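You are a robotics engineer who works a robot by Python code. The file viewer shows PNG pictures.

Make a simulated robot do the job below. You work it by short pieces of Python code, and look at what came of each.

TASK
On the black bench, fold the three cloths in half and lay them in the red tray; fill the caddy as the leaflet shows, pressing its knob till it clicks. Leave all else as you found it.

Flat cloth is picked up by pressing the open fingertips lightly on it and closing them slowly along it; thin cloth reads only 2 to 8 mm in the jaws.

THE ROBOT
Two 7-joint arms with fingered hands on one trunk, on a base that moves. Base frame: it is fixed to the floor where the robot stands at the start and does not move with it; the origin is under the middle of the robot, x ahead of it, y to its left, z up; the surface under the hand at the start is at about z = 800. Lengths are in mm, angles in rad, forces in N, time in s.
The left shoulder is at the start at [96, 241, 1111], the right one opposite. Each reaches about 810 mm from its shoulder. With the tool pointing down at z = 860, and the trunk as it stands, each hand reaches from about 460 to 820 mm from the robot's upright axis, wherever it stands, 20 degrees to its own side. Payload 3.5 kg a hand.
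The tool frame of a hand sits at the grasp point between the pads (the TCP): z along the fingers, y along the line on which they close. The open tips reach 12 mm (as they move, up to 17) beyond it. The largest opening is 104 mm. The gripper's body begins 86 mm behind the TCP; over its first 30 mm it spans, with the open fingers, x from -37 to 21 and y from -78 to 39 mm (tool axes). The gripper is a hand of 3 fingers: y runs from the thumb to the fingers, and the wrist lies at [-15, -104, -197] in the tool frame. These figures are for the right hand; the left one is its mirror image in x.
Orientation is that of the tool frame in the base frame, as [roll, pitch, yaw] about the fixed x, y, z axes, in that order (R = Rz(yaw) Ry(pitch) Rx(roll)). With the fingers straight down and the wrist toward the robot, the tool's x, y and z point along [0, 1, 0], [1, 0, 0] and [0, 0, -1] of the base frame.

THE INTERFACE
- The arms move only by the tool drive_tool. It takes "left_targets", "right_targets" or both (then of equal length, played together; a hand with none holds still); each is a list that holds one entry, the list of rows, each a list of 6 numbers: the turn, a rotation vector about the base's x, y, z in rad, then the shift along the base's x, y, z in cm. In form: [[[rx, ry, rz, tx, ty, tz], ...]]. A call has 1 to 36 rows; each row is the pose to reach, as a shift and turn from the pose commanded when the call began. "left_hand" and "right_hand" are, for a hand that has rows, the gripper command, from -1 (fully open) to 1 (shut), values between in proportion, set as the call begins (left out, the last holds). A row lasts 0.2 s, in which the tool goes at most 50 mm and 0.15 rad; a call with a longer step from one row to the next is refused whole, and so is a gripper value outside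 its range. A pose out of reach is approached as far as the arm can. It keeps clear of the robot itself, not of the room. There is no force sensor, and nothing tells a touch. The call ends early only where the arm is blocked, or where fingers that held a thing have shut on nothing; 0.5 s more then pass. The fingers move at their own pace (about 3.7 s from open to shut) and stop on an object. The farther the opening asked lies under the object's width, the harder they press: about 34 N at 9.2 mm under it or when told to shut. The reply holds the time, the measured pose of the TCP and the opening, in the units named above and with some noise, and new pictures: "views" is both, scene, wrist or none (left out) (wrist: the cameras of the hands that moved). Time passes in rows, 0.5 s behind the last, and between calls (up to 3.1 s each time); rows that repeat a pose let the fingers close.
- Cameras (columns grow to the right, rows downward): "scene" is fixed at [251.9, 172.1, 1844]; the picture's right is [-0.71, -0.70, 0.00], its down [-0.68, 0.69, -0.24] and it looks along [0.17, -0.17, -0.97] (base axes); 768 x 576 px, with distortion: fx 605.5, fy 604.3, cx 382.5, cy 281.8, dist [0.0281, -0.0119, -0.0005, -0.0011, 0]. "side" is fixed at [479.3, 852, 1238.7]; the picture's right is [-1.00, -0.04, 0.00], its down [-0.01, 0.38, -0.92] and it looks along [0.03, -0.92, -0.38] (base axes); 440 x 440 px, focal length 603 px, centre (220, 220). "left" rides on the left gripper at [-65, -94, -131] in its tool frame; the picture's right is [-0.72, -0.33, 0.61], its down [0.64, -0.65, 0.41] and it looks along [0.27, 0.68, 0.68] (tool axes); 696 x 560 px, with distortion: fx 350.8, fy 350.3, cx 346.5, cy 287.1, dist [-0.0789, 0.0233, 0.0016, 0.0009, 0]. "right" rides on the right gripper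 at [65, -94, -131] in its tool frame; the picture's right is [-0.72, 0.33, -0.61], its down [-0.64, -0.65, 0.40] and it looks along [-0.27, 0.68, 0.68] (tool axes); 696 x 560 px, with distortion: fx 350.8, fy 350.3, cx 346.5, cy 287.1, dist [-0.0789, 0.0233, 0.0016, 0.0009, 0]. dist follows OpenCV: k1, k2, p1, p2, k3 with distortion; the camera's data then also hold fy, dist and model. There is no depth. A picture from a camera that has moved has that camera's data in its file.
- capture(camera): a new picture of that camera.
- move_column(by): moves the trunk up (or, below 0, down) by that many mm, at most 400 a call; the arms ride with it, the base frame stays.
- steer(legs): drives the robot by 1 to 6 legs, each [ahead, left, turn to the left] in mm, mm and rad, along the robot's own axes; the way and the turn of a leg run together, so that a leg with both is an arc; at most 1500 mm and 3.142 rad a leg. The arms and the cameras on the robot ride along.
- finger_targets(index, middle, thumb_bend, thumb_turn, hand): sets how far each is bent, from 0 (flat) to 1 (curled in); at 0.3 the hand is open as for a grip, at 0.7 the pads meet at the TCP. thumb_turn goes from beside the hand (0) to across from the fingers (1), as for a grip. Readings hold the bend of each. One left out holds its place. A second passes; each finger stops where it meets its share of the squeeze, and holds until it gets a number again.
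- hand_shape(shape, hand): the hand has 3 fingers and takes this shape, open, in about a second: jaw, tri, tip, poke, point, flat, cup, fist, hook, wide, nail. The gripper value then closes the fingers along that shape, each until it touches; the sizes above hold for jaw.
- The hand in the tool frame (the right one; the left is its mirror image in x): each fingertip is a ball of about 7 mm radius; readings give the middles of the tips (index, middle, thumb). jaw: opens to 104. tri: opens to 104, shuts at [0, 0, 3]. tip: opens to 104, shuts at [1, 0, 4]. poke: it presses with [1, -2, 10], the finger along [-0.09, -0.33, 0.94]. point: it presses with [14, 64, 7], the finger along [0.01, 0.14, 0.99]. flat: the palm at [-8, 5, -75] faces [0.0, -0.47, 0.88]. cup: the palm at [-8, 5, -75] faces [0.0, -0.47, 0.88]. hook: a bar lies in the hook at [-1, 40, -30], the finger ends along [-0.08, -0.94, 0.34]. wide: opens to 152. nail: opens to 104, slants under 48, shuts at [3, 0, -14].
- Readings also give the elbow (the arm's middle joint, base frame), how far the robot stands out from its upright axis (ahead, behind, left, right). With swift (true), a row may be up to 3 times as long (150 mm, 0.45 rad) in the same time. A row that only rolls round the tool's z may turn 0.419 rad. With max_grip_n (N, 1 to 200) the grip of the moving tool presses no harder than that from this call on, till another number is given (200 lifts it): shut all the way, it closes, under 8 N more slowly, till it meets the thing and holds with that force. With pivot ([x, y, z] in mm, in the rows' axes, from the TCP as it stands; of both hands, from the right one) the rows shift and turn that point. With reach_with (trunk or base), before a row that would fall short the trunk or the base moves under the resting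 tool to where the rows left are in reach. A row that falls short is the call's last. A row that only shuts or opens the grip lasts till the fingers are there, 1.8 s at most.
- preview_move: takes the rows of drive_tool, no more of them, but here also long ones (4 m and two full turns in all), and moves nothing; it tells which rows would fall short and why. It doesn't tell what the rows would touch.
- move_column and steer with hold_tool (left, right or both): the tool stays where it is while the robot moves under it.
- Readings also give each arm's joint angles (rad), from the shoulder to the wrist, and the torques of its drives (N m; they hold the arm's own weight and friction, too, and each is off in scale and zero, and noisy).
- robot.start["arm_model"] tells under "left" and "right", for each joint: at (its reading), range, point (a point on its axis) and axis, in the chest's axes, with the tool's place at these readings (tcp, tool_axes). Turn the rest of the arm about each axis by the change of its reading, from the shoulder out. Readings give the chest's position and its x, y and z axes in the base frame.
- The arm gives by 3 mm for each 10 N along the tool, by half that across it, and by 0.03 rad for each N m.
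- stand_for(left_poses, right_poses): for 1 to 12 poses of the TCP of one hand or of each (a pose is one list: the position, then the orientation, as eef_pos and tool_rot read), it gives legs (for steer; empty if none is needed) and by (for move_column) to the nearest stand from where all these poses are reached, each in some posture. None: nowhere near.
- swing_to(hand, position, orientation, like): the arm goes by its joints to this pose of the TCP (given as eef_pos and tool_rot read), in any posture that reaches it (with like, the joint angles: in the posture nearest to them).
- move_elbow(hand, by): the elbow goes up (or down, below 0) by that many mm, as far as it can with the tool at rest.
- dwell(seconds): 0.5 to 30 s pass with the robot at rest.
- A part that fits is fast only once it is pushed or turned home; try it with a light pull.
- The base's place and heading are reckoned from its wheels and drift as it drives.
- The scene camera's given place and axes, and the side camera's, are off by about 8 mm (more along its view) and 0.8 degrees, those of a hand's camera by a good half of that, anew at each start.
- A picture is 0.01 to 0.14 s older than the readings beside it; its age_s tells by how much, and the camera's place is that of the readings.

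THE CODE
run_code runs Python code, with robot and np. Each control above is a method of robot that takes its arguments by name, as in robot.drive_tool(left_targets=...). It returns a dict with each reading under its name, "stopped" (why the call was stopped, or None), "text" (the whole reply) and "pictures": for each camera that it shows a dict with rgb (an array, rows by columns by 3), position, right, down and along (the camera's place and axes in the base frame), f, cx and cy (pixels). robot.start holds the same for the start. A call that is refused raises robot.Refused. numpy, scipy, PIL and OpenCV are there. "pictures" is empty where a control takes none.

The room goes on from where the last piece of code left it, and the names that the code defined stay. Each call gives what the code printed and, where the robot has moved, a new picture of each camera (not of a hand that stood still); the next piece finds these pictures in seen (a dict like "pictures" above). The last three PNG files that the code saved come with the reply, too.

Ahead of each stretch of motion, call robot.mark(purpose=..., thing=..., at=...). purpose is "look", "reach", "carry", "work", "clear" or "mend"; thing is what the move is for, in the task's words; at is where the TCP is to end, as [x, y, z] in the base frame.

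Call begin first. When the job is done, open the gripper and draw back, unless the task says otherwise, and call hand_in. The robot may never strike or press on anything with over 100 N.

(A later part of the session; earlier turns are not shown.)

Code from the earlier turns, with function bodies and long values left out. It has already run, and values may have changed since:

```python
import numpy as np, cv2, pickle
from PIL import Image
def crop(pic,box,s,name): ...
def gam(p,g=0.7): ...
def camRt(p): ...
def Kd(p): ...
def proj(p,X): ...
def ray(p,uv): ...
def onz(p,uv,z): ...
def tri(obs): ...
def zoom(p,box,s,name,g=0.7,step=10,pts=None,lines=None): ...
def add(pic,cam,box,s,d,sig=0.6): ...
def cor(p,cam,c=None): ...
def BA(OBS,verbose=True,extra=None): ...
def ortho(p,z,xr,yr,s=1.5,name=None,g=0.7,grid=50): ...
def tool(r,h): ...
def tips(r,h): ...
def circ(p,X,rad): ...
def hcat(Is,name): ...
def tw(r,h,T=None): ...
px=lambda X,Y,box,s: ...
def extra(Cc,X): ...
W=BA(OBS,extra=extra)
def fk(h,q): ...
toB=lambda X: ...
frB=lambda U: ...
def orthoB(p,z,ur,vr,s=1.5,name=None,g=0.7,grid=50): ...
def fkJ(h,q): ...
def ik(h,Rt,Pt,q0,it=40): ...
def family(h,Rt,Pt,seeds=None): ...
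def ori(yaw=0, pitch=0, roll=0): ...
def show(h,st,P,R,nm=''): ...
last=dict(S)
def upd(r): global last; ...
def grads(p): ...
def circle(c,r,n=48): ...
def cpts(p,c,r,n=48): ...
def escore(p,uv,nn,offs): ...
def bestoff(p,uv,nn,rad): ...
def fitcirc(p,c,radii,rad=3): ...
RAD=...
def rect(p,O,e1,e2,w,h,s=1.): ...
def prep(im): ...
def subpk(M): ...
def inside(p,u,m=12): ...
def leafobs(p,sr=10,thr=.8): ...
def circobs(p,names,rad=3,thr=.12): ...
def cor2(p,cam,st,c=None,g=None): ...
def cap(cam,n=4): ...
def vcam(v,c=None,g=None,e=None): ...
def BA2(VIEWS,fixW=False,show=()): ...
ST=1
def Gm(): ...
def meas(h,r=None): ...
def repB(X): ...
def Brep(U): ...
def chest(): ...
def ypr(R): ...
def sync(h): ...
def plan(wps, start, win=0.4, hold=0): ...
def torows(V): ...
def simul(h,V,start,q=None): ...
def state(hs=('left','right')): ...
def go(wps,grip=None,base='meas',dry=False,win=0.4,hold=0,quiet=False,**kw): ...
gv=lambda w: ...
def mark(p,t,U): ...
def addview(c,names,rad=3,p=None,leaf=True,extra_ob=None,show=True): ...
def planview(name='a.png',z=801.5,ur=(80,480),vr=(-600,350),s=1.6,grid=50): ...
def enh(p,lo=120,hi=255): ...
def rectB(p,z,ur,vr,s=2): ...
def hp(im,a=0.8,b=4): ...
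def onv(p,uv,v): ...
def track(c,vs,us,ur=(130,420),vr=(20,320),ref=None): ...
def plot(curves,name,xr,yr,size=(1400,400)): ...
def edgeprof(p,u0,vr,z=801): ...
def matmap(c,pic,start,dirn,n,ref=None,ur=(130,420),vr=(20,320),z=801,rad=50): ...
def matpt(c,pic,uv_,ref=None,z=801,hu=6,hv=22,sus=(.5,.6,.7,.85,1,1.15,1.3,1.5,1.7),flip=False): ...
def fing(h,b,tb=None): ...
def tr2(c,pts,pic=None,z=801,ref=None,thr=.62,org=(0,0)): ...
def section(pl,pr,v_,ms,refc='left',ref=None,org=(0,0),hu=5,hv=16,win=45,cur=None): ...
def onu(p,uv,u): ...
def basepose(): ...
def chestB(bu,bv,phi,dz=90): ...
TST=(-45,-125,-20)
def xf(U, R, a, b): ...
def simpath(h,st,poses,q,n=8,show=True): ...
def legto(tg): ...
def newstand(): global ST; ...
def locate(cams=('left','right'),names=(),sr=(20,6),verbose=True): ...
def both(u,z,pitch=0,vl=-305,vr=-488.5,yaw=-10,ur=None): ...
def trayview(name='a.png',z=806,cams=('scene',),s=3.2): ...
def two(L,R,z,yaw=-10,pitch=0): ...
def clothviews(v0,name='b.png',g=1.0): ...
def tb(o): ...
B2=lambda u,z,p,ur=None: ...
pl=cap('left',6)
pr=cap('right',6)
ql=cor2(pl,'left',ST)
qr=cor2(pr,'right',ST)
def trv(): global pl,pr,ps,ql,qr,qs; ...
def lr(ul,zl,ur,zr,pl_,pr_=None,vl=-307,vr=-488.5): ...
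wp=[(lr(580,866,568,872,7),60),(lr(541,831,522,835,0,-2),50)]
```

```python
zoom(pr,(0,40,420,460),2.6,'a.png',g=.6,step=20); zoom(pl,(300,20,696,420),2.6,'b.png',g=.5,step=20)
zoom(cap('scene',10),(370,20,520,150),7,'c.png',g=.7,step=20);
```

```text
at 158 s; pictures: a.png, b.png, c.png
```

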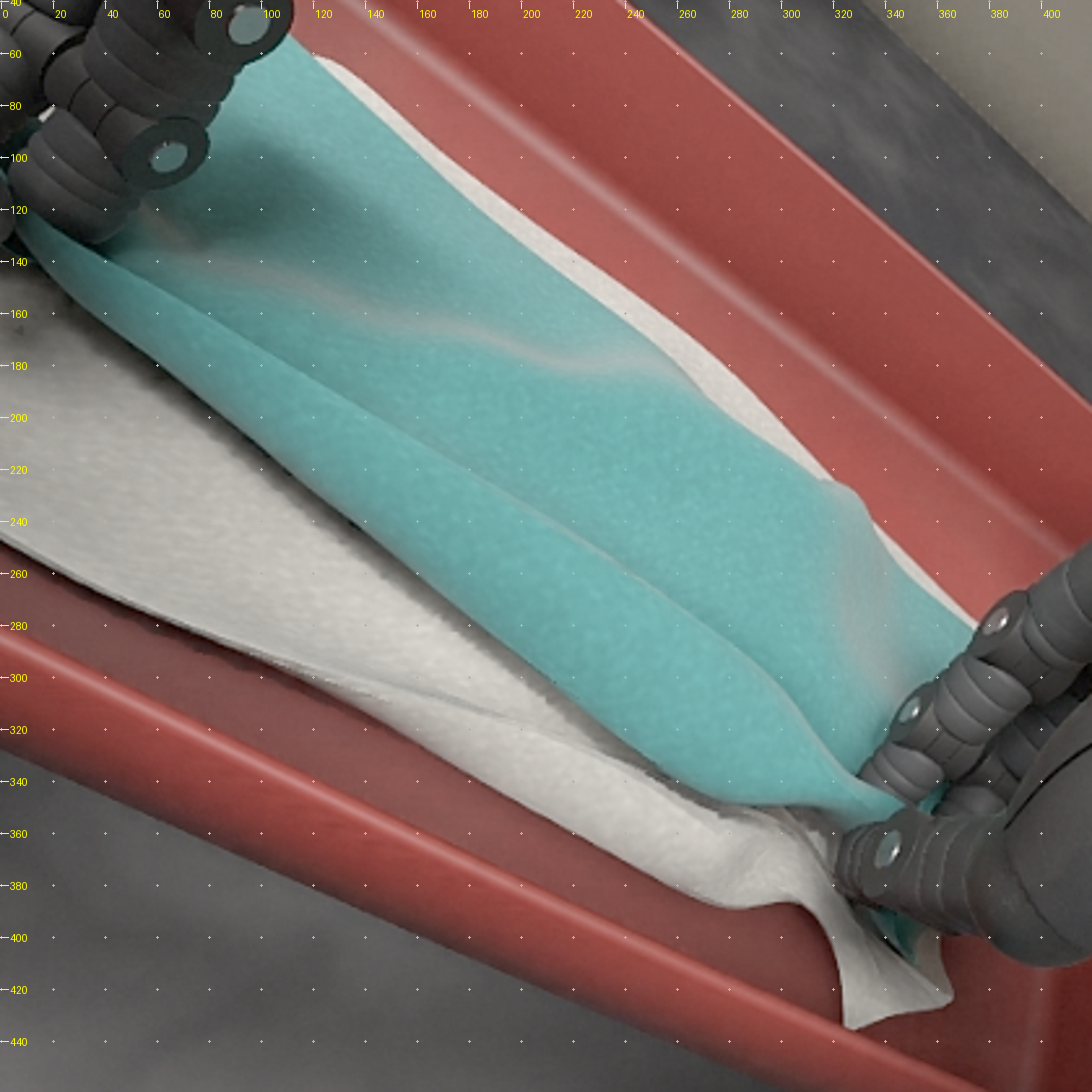

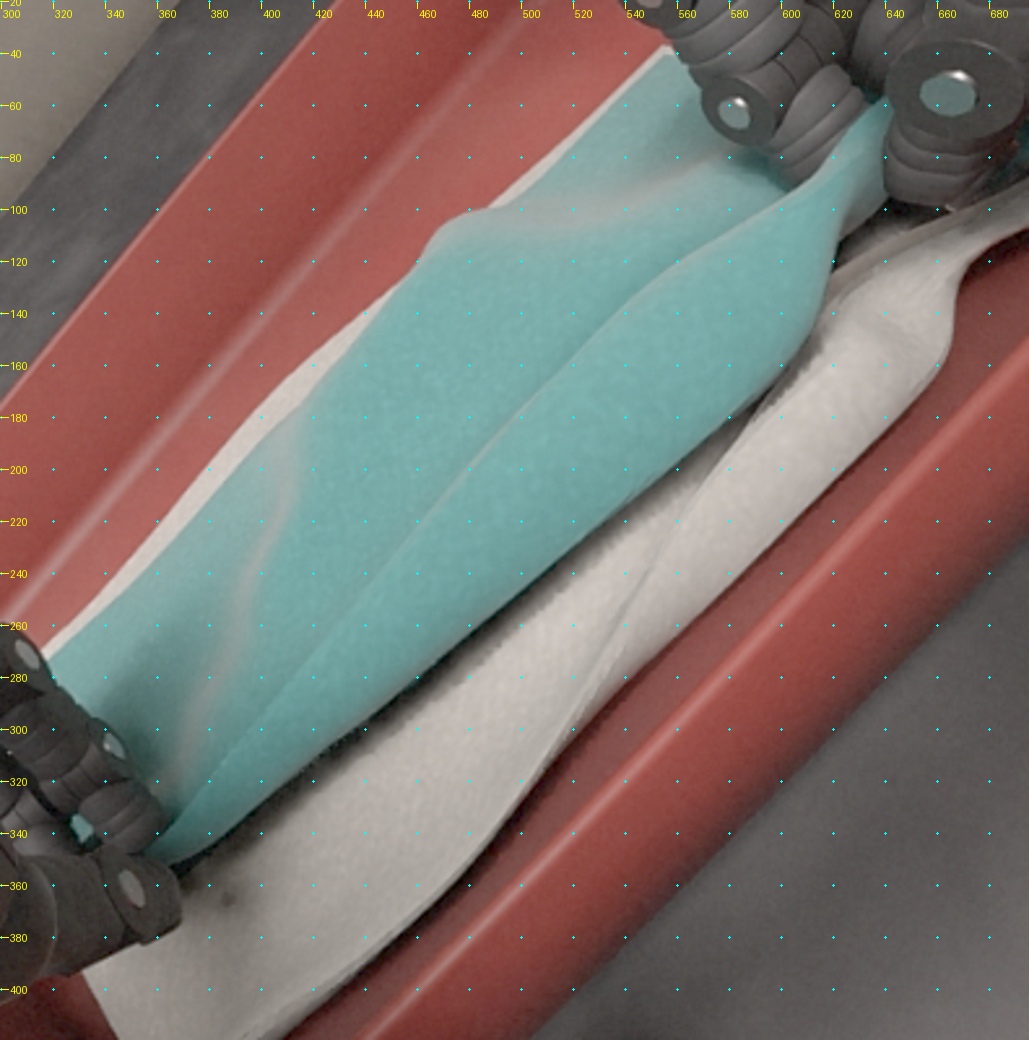

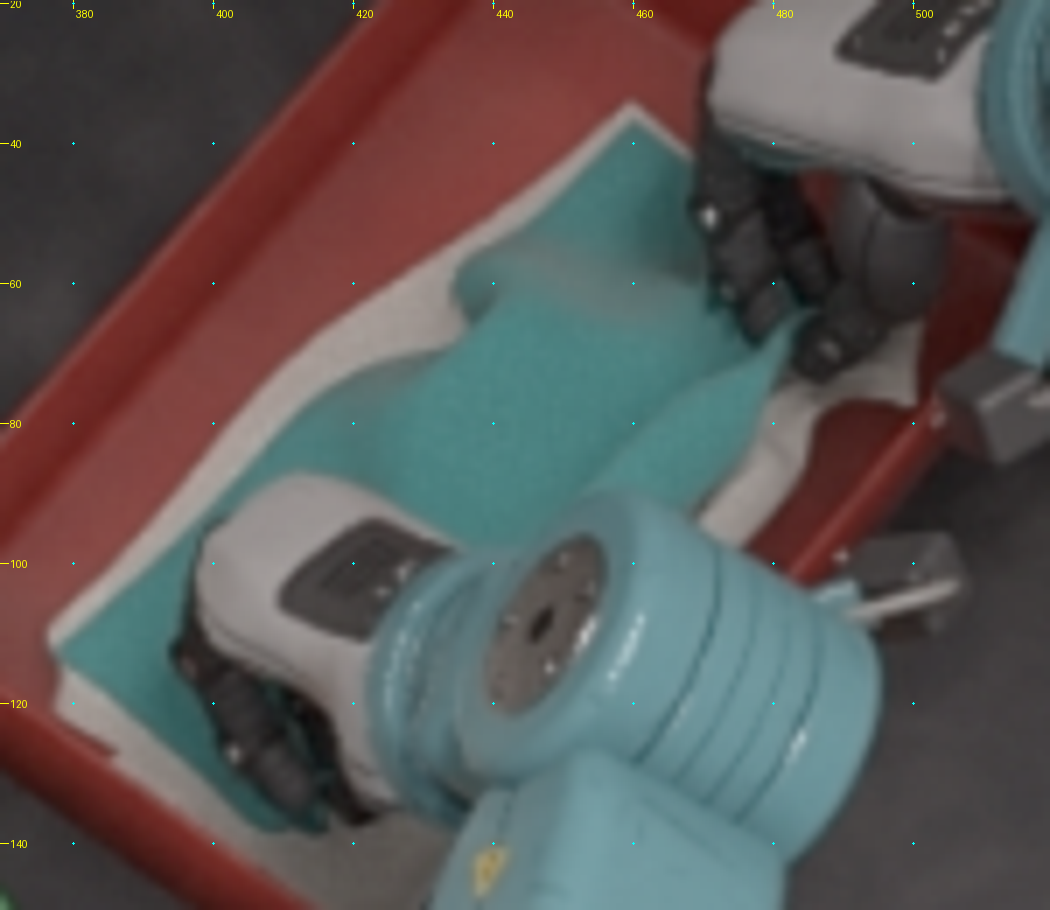

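```python
mark('work','teal cloth',(516,-307,842))
wp=[(lr(516,842,510,851,-6,-10),35)]
go(wp,dry=True)
r=go(wp,base='cmd')
trv()
```

```text
rows 6 every row is in reach
left 
left max ik err 0.0 elbow [[324, -21, 1026], [324, -21, 1027], [324, -21, 1027], [324, -22, 1027], [324, -22, 1027], [324, -22, 1028], [324, -22, 1028]] q [ 1.02  0.02 -0.97  1.18  0.25 -1.45  1.04]
right max ik err 0.0 elbow [[147, -458, 1007], [150, -458, 1011], [155, -459, 1017], [159, -460, 1022], [163, -460, 1027], [164, -460, 1028], [164, -460, 1028]] q [ 0.99  0.04 -0.35  0.98  0.26 -1.33  0.09]
t 160.0
left P[ 515.8 -306.6  842.1] ypr[-9.9 -6.4 -0. ] w0.0 elbow[ 327.  -22. 1030.] q[ 1.03  0.03 -0.99  1.17  0.28 -1.45  1.05] tq[15.  -2.9  4.9  4.7 -0.4  0.3  0.2] err[-0.2  0.4  0.1]
   tips [[-6.1, 5.9, 2.3], [11.1, 3.8, 1.0], [-1.0, -8.0, 2.0]] [0.71, 0.72, 0.69, 1.0]
right P[ 510.1 -487.9  850.9] ypr[-9.8 -9.5  0.1] w0.1 elbow[ 163. -460. 1027.] q[ 0.98  0.04 -0.35  0.99  0.25 -1.32  0.09] tq[14.4  0.1  1.8  5.8 -0.   0.2  0.2] err[ 0.1  0.6 -0.1]
   tips [[6.3, 5.6, 3.3], [-10.5, 3.4, 0.5], [1.2, -9.2, 2.1]] [0.71, 0.72, 0.7, 1.0]
at 160 s; pictures: scene, right, left, side, a.png, b.png, c.png
```

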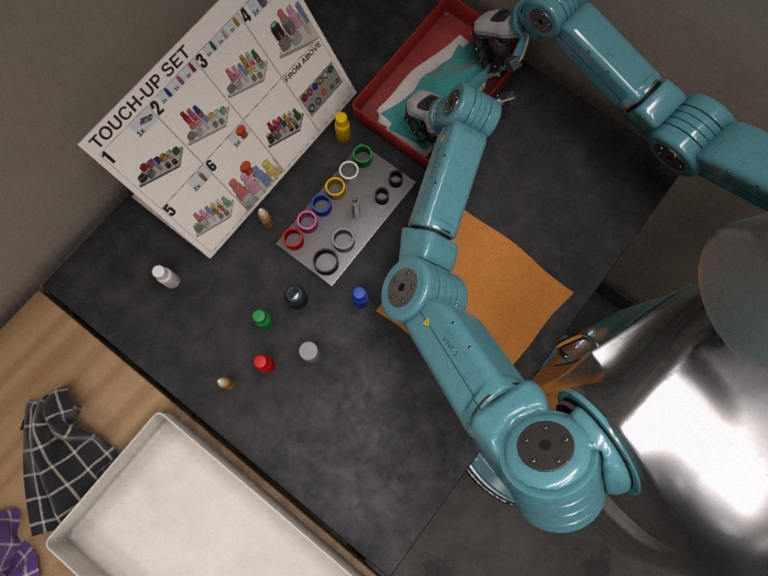

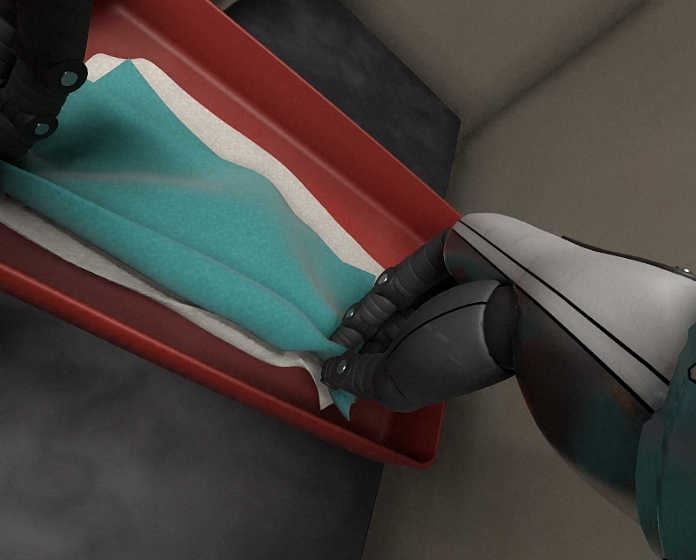

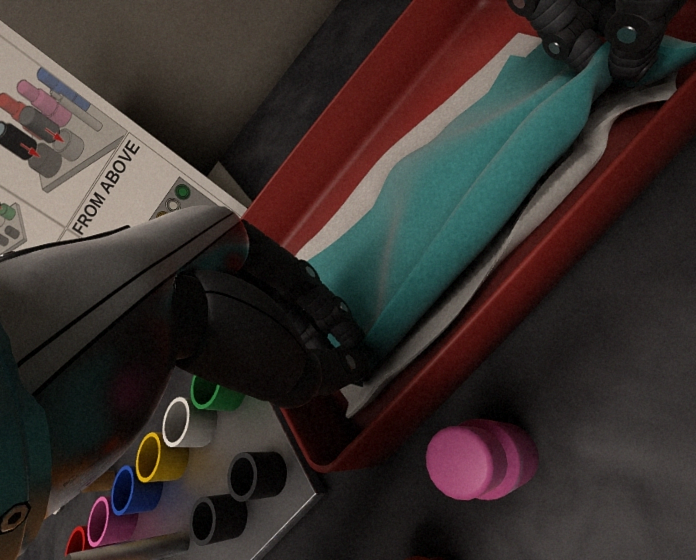

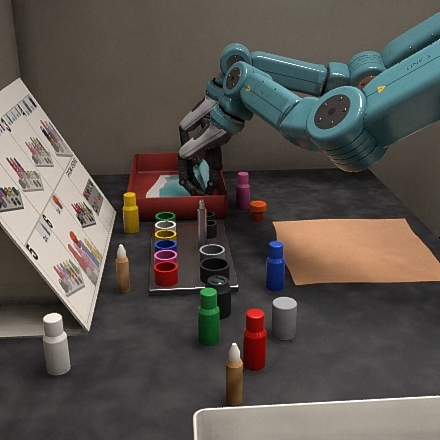

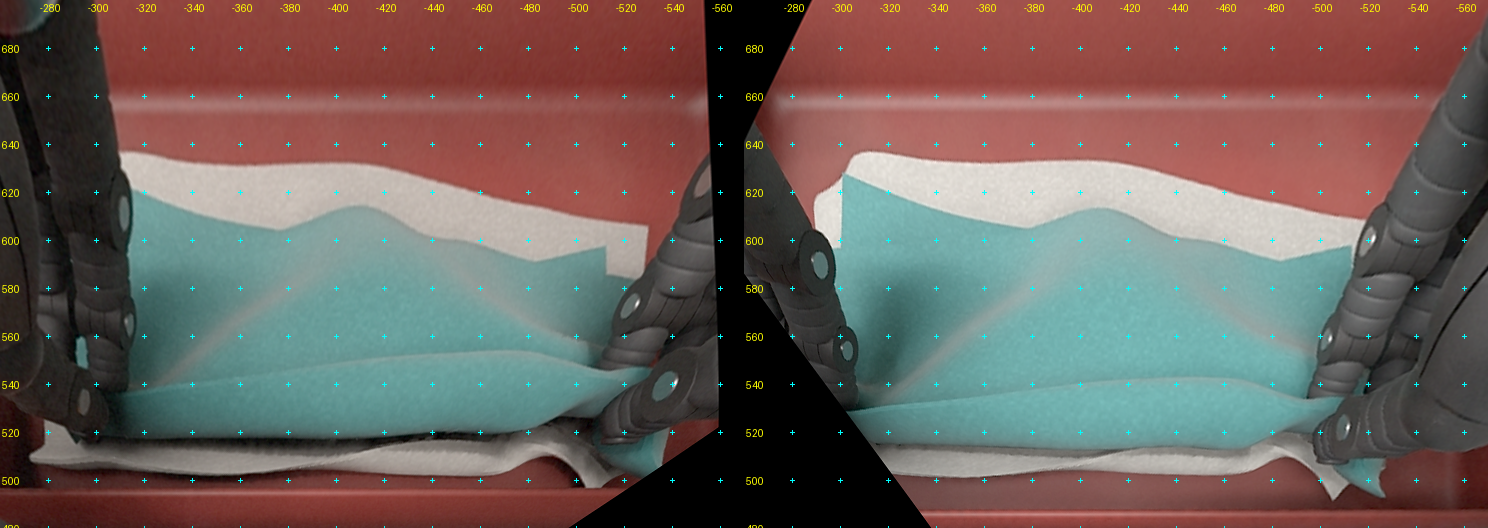

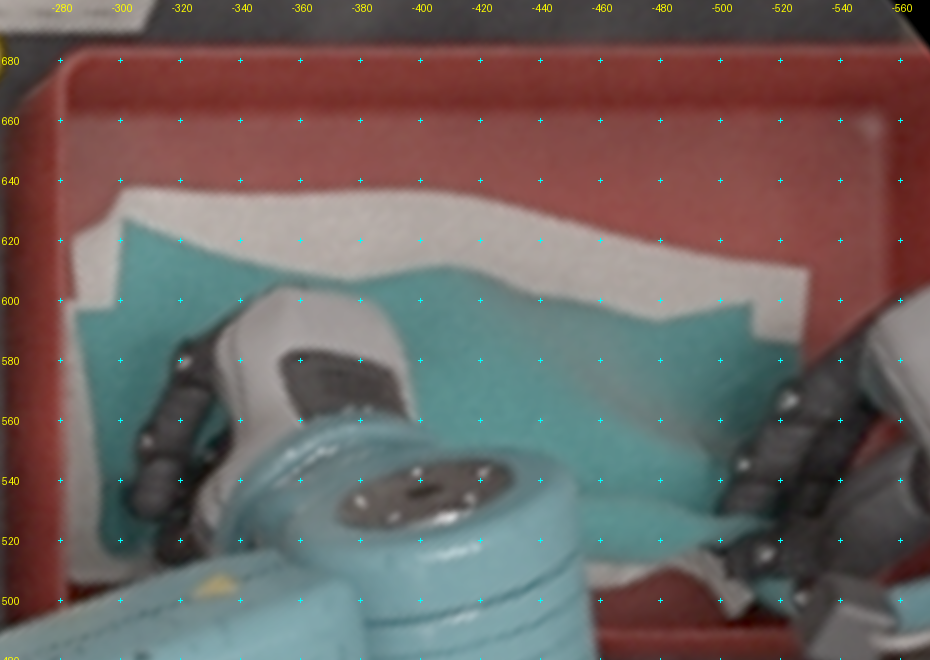

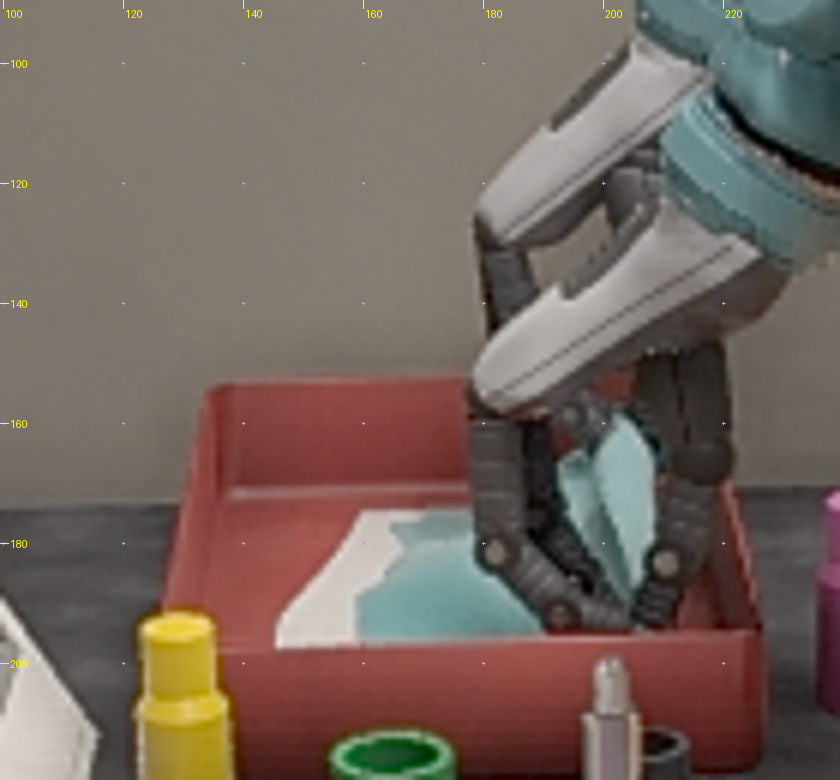

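```python
mark('clear','teal cloth',(530,-307,930))
a=lr(514,835,511,846,-6,-10)
wp=[(a,30),(a,30,0.7),(lr(516,868,516,878,-4,-6),70),(lr(528,930,528,930,3,3,vr=-482),120)]
r=go(wp,grip={'left':gv(22),'right':gv(20)},base='cmd')
trv()
```

```text
t 162.9
left P[ 528.1 -306.5  930.4] ypr[-9.8  2.7 -0.2] w22.5 elbow[ 344.  -13. 1050.] q[ 1.11  0.07 -0.98  1.39  0.22 -1.6   1.08] tq[14.8 -3.2  5.3  3.6 -0.5  0.5  0.2] err[0.1 0.5 0.4]
   tips [[-5.9, 18.0, 3.9], [11.1, 18.4, 3.6], [0.3, -19.5, 2.2]] [0.62, 0.61, 0.62, 1.0]
right P[ 528.3 -481.7  930.7] ypr[-10.    3.5   0.2] w19.5 elbow[ 147. -499. 1032.] q[ 1.    0.2  -0.56  1.3   0.38 -1.31  0.3 ] tq[13.8  0.3  3.1  4.4 -0.   0.4  0.1] err[0.3 0.3 0.7]
   tips [[6.4, 16.9, 4.0], [-11.6, 17.2, 3.8], [0.1, -17.9, 3.8]] [0.62, 0.62, 0.63, 1.0]
at 163 s; pictures: scene, right, left, side, a.png, b.png, c.png
```

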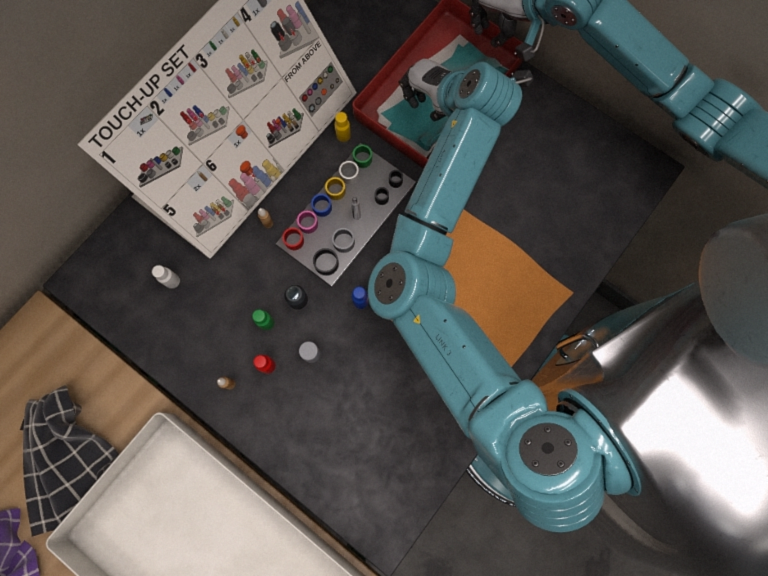

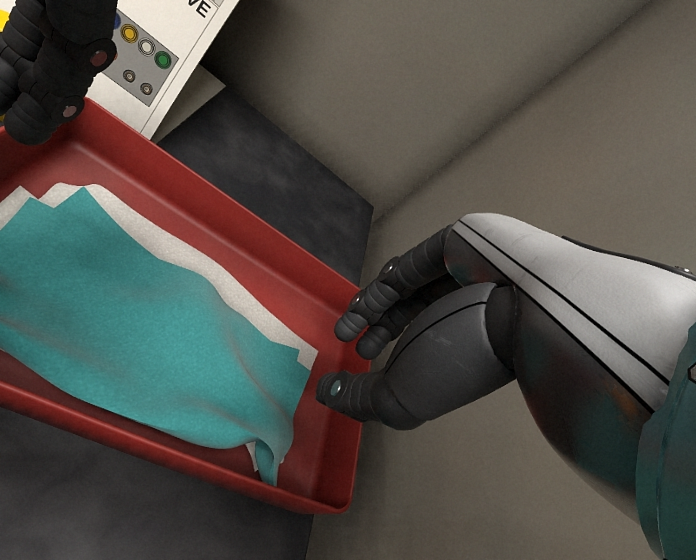

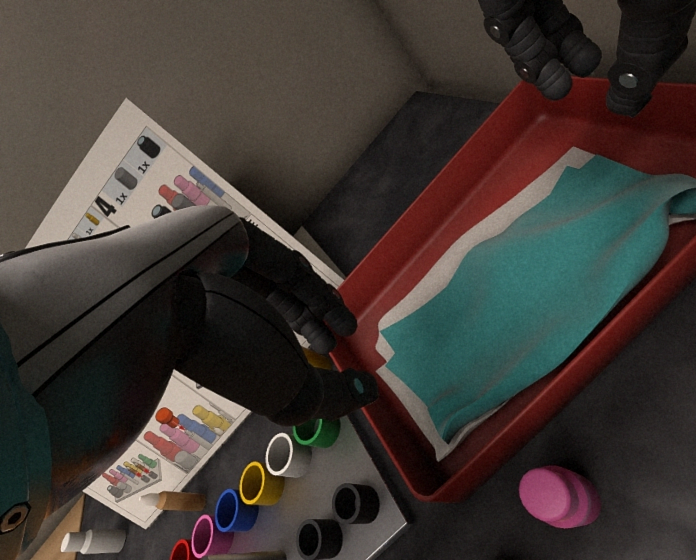

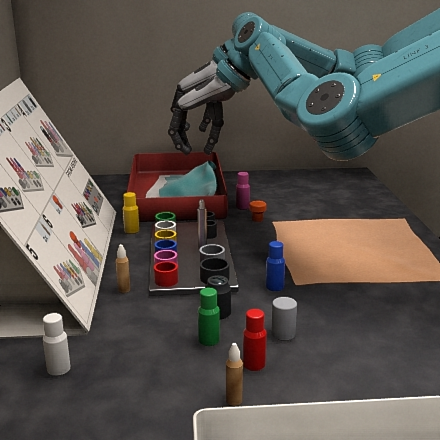

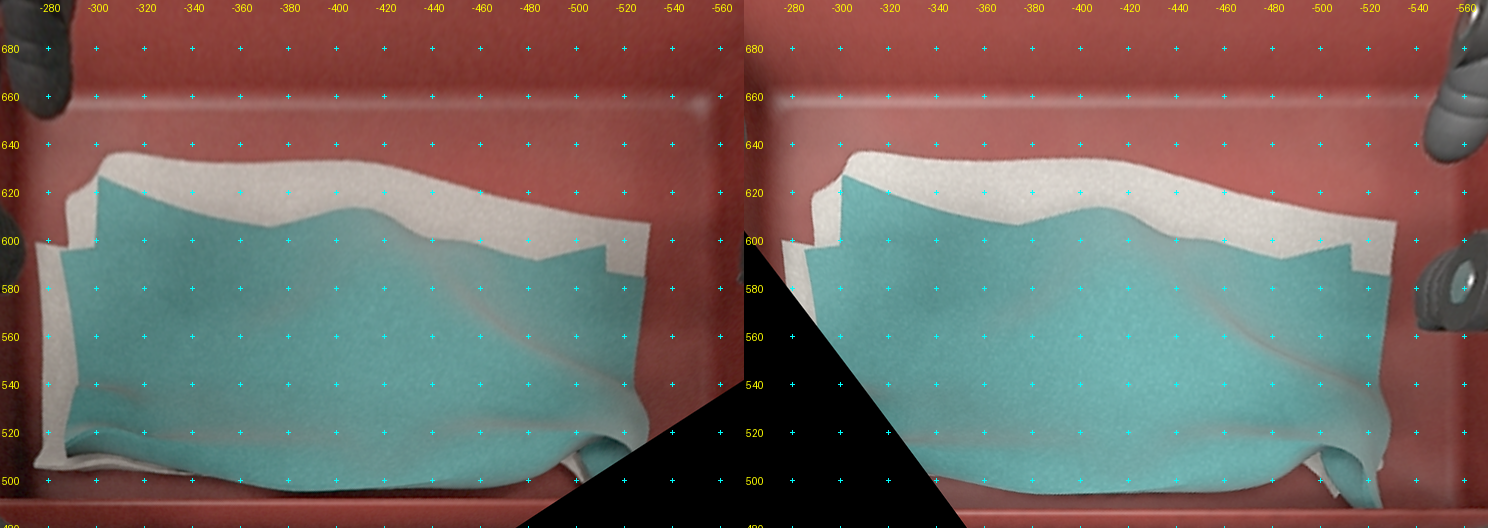

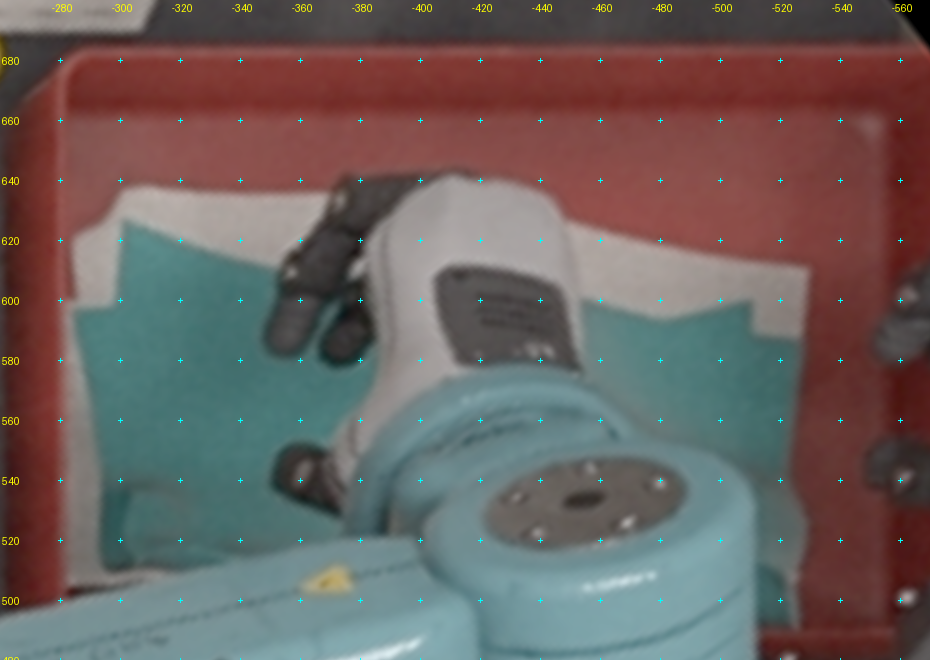

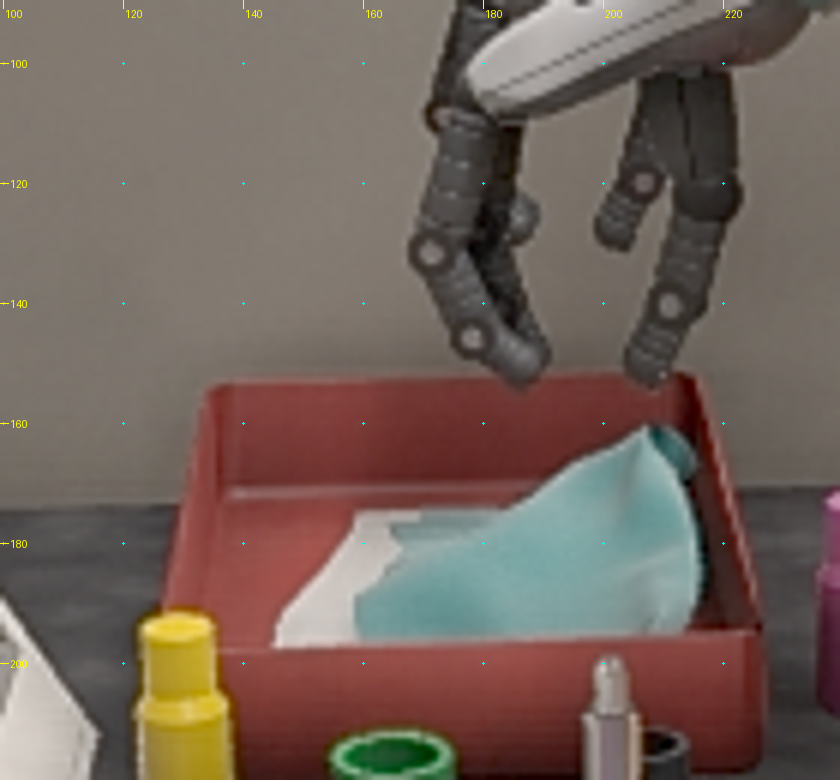

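```python
OST=(-285,-110,-20.3)
for h,v in (('left',-24),('right',-214)):
    q=np.array(last[h+'_joint angles']); st=OST+(90,)
    vv=-298 if h=='left' else -488
    cp=xf((505,vv,1130),ori(-10,12),TST,OST)
    q=simpath(h,st,[((200,v,870),ori(-10,0)),((176,v,811),ori(-10,0)),((250,v,950),ori(-10,5)),((280,v-60,1080),ori(-10,10)),cp],q)
    print(np.round(q,2))
    q=simpath(h,TST+(90,),[((505,vv,1050),ori(-10,12)),((640,vv,935),ori(-10,15)),((535,vv,840),ori(-10,0))],q)
p=cor(cap('scene',6),'scene'); orthoB(p,801,(100,470),(-300,50),2.6,'a.png',grid=20);
```

```text
 el[  28  277 1032] q2 0.94 q4 2.30 q6 -1.51 e0 | el[   4  280 1014] q2 0.91 q4 2.25 q6 -1.40 e0 | el[  57  269 1057] q2 0.94 q4 2.29 q6 -1.59 e0 | el[ 127  181 1093] q2 0.68 q4 2.16 q6 -1.90 e0 | el[ 139  -10 1150] q2 0.08 q4 1.62 q6 -1.94 e0 | wall gap 278
[ 1.47  0.08 -0.95  1.62  0.38 -1.94  1.09]
 el[ 371   -5 1102] q2 0.13 q4 1.67 q6 -1.84 e0 | el[ 362  -10 1084] q2 0.11 q4 1.07 q6 -1.20 e0 | el[ 337   -3 1036] q2 0.10 q4 1.21 q6 -1.36 e0 | wall gap 258
 el[-116 -367  969] q2 -0.12 q4 1.58 q6 -1.57 e0 | el[-149 -373  946] q2 -0.06 q4 1.57 q6 -1.44 e0 | el[ -73 -356 1012] q2 -0.21 q4 1.49 q6 -1.60 e0 | el[ -35 -384 1075] q2 -0.18 q4 1.51 q6 -1.71 e0 | el[ -62 -494 1090] q2 0.17 q4 1.57 q6 -1.69 e0 | wall gap 18
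[ 1.22  0.17 -0.35  1.57  0.37 -1.69  0.26]
 el[ 151 -505 1039] q2 0.20 q4 1.63 q6 -1.55 e0 | el[ 210 -445 1102] q2 -0.05 q4 0.56 q6 -0.75 e0 | el[ 151 -469 1016] q2 0.09 q4 1.02 q6 -1.11 e0 | wall gap 4
at 163 s; pictures: a.png
```

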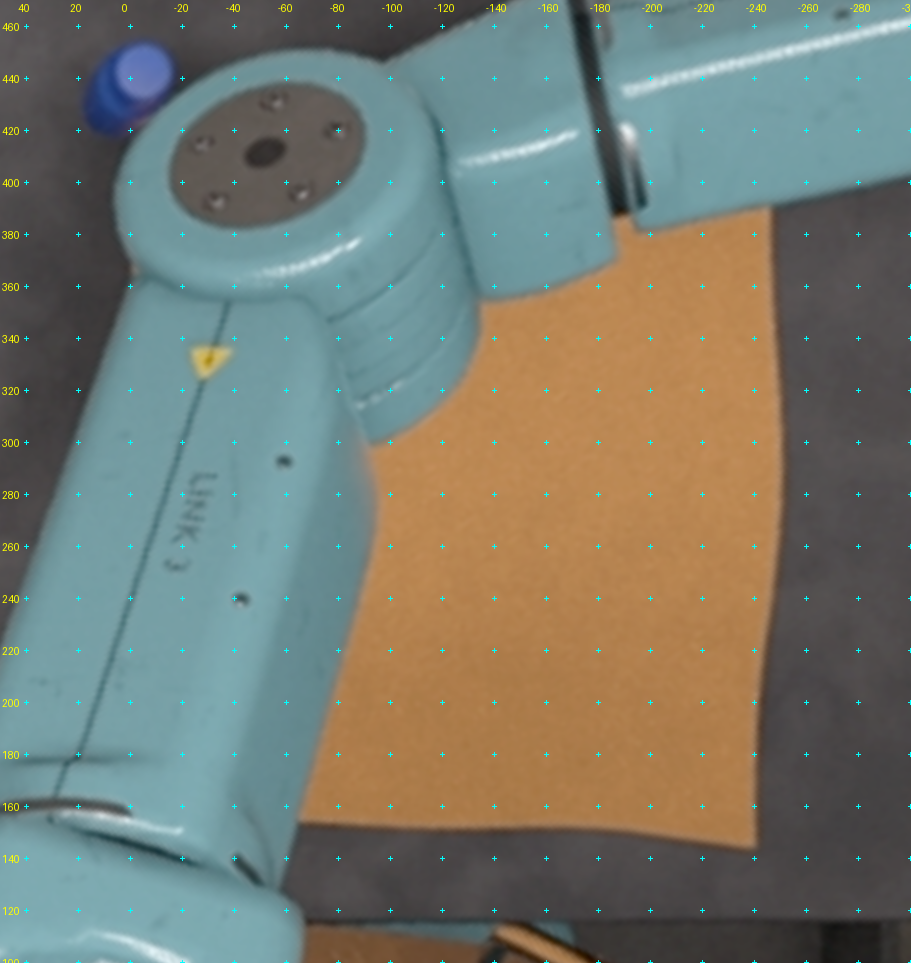

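```python
print([ (j['range']) for j in robot.start['arm_model']['left']['joints']] if 'joints' in robot.start['arm_model']['left'] else robot.start['arm_model']['left'])
OST=(-285,-106,-20.3)
mark('reach','orange cloth',(288,-290,930))
r=upd(robot.steer(legs=[legto(OST)])); print(r['stopped']); newstand(); locate(names=[k for k in W if k in RAD][:0]); state()
p=cor(cap('scene',6),'scene'); orthoB(p,801,(100,470),(-300,50),2.6,'a.png',grid=20);
```

```text
{'at': [1.46625, 0.90408, -0.68993, 2.50385, 1.25768, -2.00922, 1.27479], 'range': [[-1.15192, 2.96706], [-0.40143, 2.56563], [-2.56563, 2.56563], [0.03491, 2.51327], [-2.86234, 2.86234], [-2.00713, 2.00713], [-3.00197, 3.00197]], 'point': [[20.0, 173.5, 0.0], [20.0, 240.5, 0.0], [75.7, 311.6, -5.8], [222.1, 466.2, 1.1], [232.6, 393.4, 59.0], [204.2, 229.6, 149.4], [245.8, 229.5, 113.5]], 'axis': [[0.0, -1.0, 0.0], [0.1044, 0.0, 0.9945], [-0.6151, -0.7858, 0.0645], [0.5364, -0.477, -0.6962], [0.1501, 0.8657, -0.4775], [-0.6249, -0.2912, -0.7244], [-0.7574, 0.001, 0.6529]], 'slides': [False, False, False, False, False, False, False], 'tcp': [348.0, 214.2, -21.2], 'tool_axes': [[0.0011, 1.0, -0.0003], [0.9773, -0.001, 0.2119], [0.2119, -0.0005, -0.9773]]}
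None
located {'left': 14, 'right': 0} median px 0.04 base [-285.6 -104.9  -20.1]
left P[ 286.4 -288.1  929.8] ypr[-9.6  2.6 -0.2] w22.5 elbow[ 100.    4. 1050.] q[ 1.11  0.07 -0.98  1.39  0.22 -1.6   1.08] tq[15.2 -3.1  5.2  4.2 -0.5  0.4  0.1]
   tips [[-5.9, 18.0, 3.9], [11.1, 18.4, 3.6], [0.3, -19.5, 2.2]] [0.62, 0.61, 0.62, 1.0]
right P[ 287.1 -463.5  929.8] ypr[-9.7  3.4  0.2] w19.5 elbow[ -94. -482. 1032.] q[ 1.    0.2  -0.55  1.3   0.38 -1.31  0.3 ] tq[14.   0.1  3.   4.8 -0.   0.4  0.2]
   tips [[6.4, 16.9, 4.0], [-11.6, 17.2, 3.8], [0.1, -17.9, 3.8]] [0.62, 0.63, 0.63, 1.0]
at 165 s; pictures: scene, right, left, side, a.png
```

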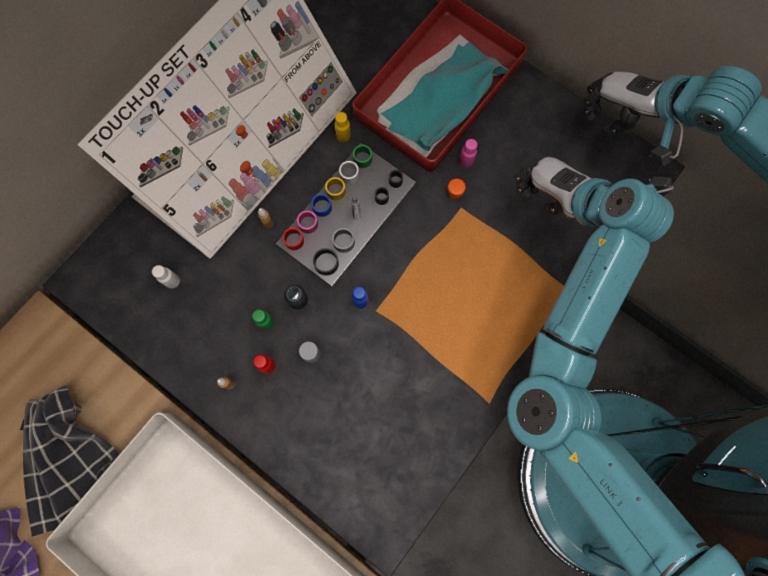

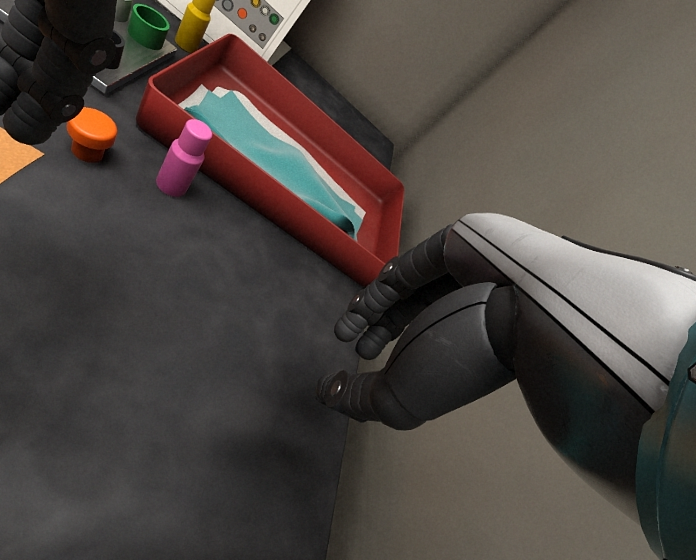

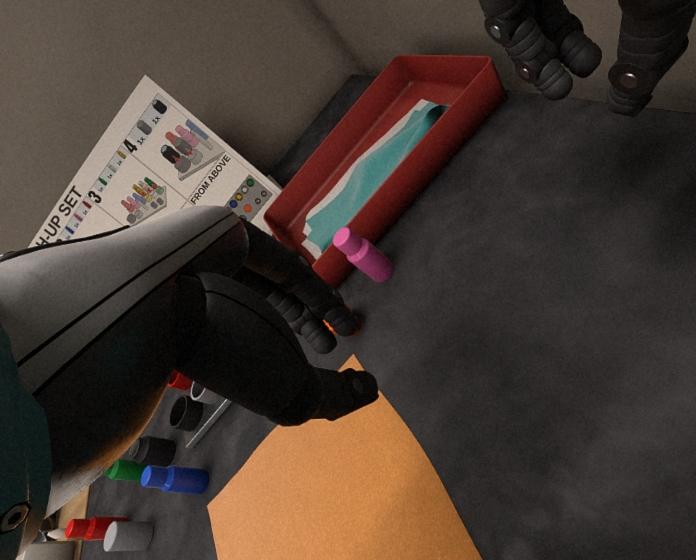

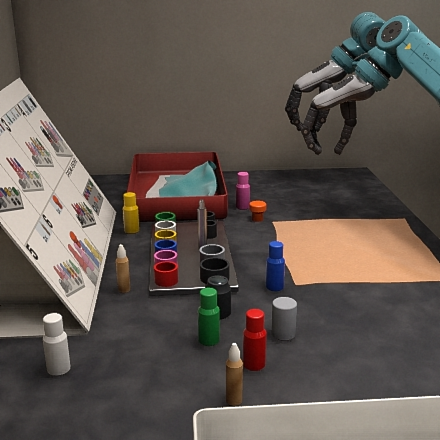

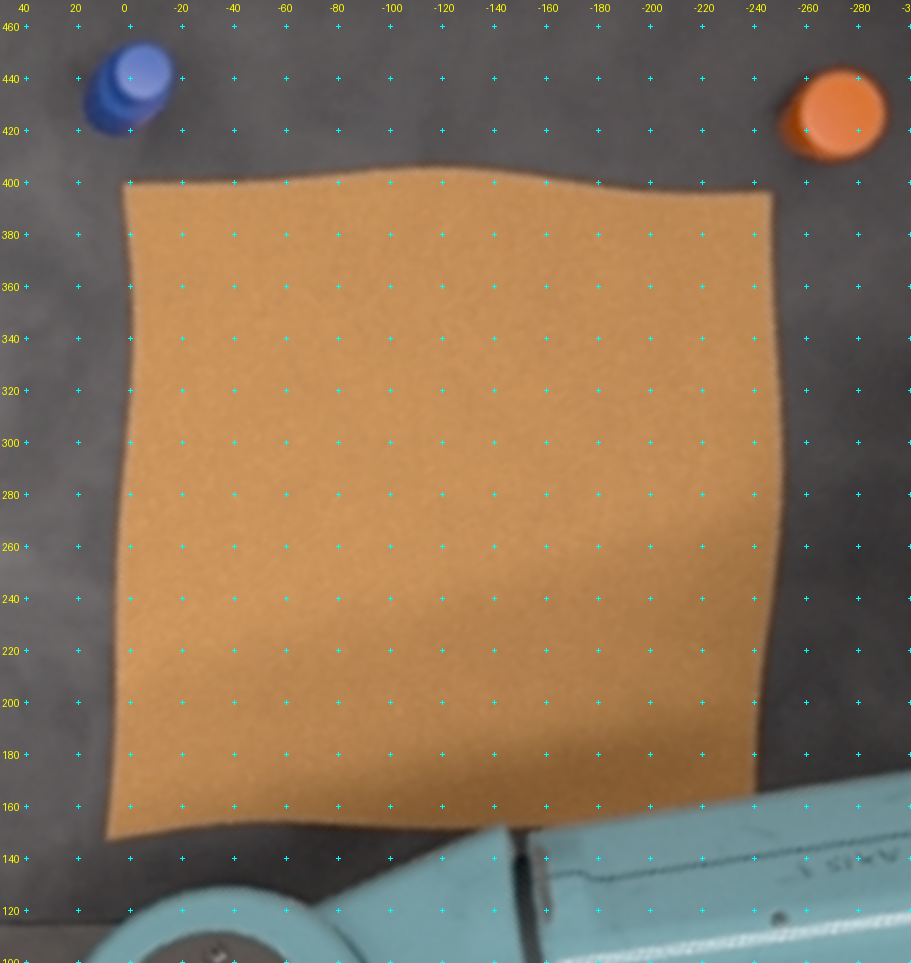

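```python
def hp2(L,Rr,yaw=0,pitch=0,roll=0,pr_=None): return {'left':(L,ori(yaw,pitch,roll)),'right':(Rr,ori(yaw,pitch if pr_ is None else pr_,roll))}
wp=[(hp2((215,-90,900),(215,-280,900),-3,2),200),(hp2((174,-16,850),(171,-210,850)),130),(hp2((174,-16,826),(171,-210,826)),60)]
go(wp,dry=True)
```

```text
rows 14 every row is in reach
left 
left max ik err 0.0 elbow [[101, 13, 1045], [91, 100, 1012], [60, 195, 1002], [24, 256, 1008], [8, 271, 1008], [7, 271, 1007]] q [ 0.43  0.87 -0.86  2.28  0.14 -1.58  1.37]
right max ik err 0.0 elbow [[-96, -481, 1029], [-109, -454, 999], [-119, -417, 976], [-137, -392, 957], [-149, -386, 948], [-150, -386, 948]] q [ 0.63 -0.01 -0.94  1.65  0.03 -1.42  0.64]
at 165 s; pictures: scene, side
```

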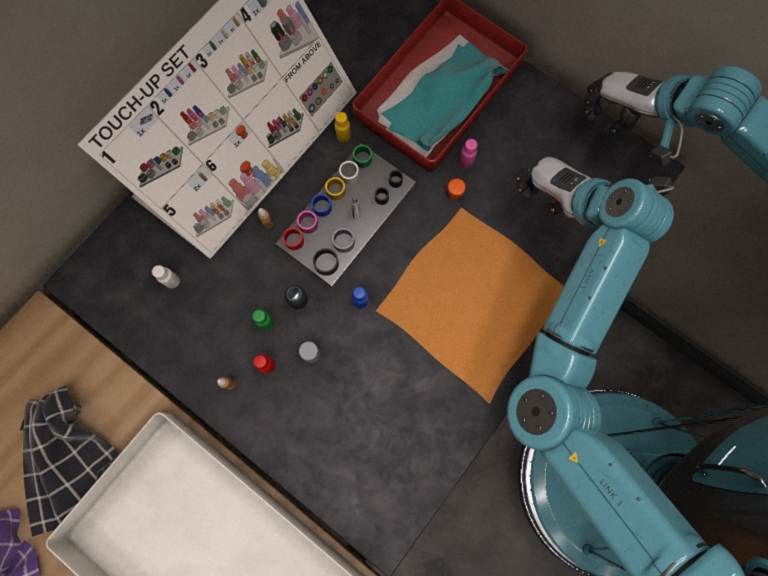

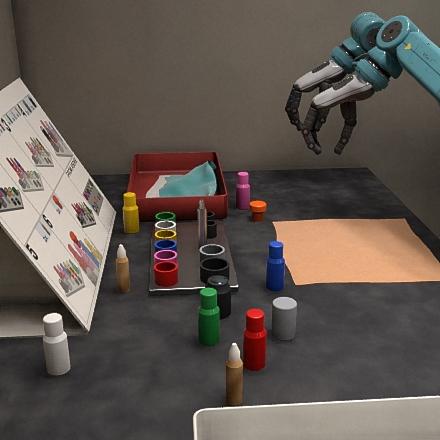

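```python
mark('reach','orange cloth',(174,-16,826))
r=go(wp,grip={'left':gv(44),'right':gv(44)})
def orv(u0=100,u1=300):
    global pl,pr,ql,qr
    pl=cap('left',6); pr=cap('right',6); ql=cor2(pl,'left',ST); qr=cor2(pr,'right',ST)
    hcat([orthoB(q,801,(u0,u1),(-270,40),2.4,None,g=.9,grid=20) for q in (ql,qr)],'a.png')
    hcat([Image.fromarray(gam(pl,.7)),Image.fromarray(gam(pr,.7))],'c.png')
orv()
```

```text
t 168.8
left P[174.  -16.  826.3] ypr[-0.1  0.2 -0. ] w43.2 elbow[   7.  272. 1007.] q[ 0.43  0.87 -0.86  2.28  0.14 -1.58  1.37] tq[ 7.   3.8  5.6  4.1 -0.5  0.3  0.1] err[ 0.  -0.   0.3]
   tips [[-6.3, 29.4, 3.9], [11.0, 28.8, 4.4], [0.4, -30.4, 2.8]] [0.53, 0.53, 0.53, 1.0]
right P[ 170.6 -210.   826.2] ypr[-0.2  0.3 -0. ] w41.5 elbow[-139. -405.  959.] q[ 0.7   0.04 -1.03  1.65  0.09 -1.41  0.74] tq[ 9.5 -2.8  3.   4.9 -0.2  0.2  0.2] err[-0.4  0.   0.2]
   tips [[6.9, 29.1, 5.0], [-10.8, 29.6, 3.6], [-0.2, -28.8, 3.0]] [0.53, 0.53, 0.54, 1.0]
at 169 s; pictures: scene, right, left, side, a.png, c.png
```

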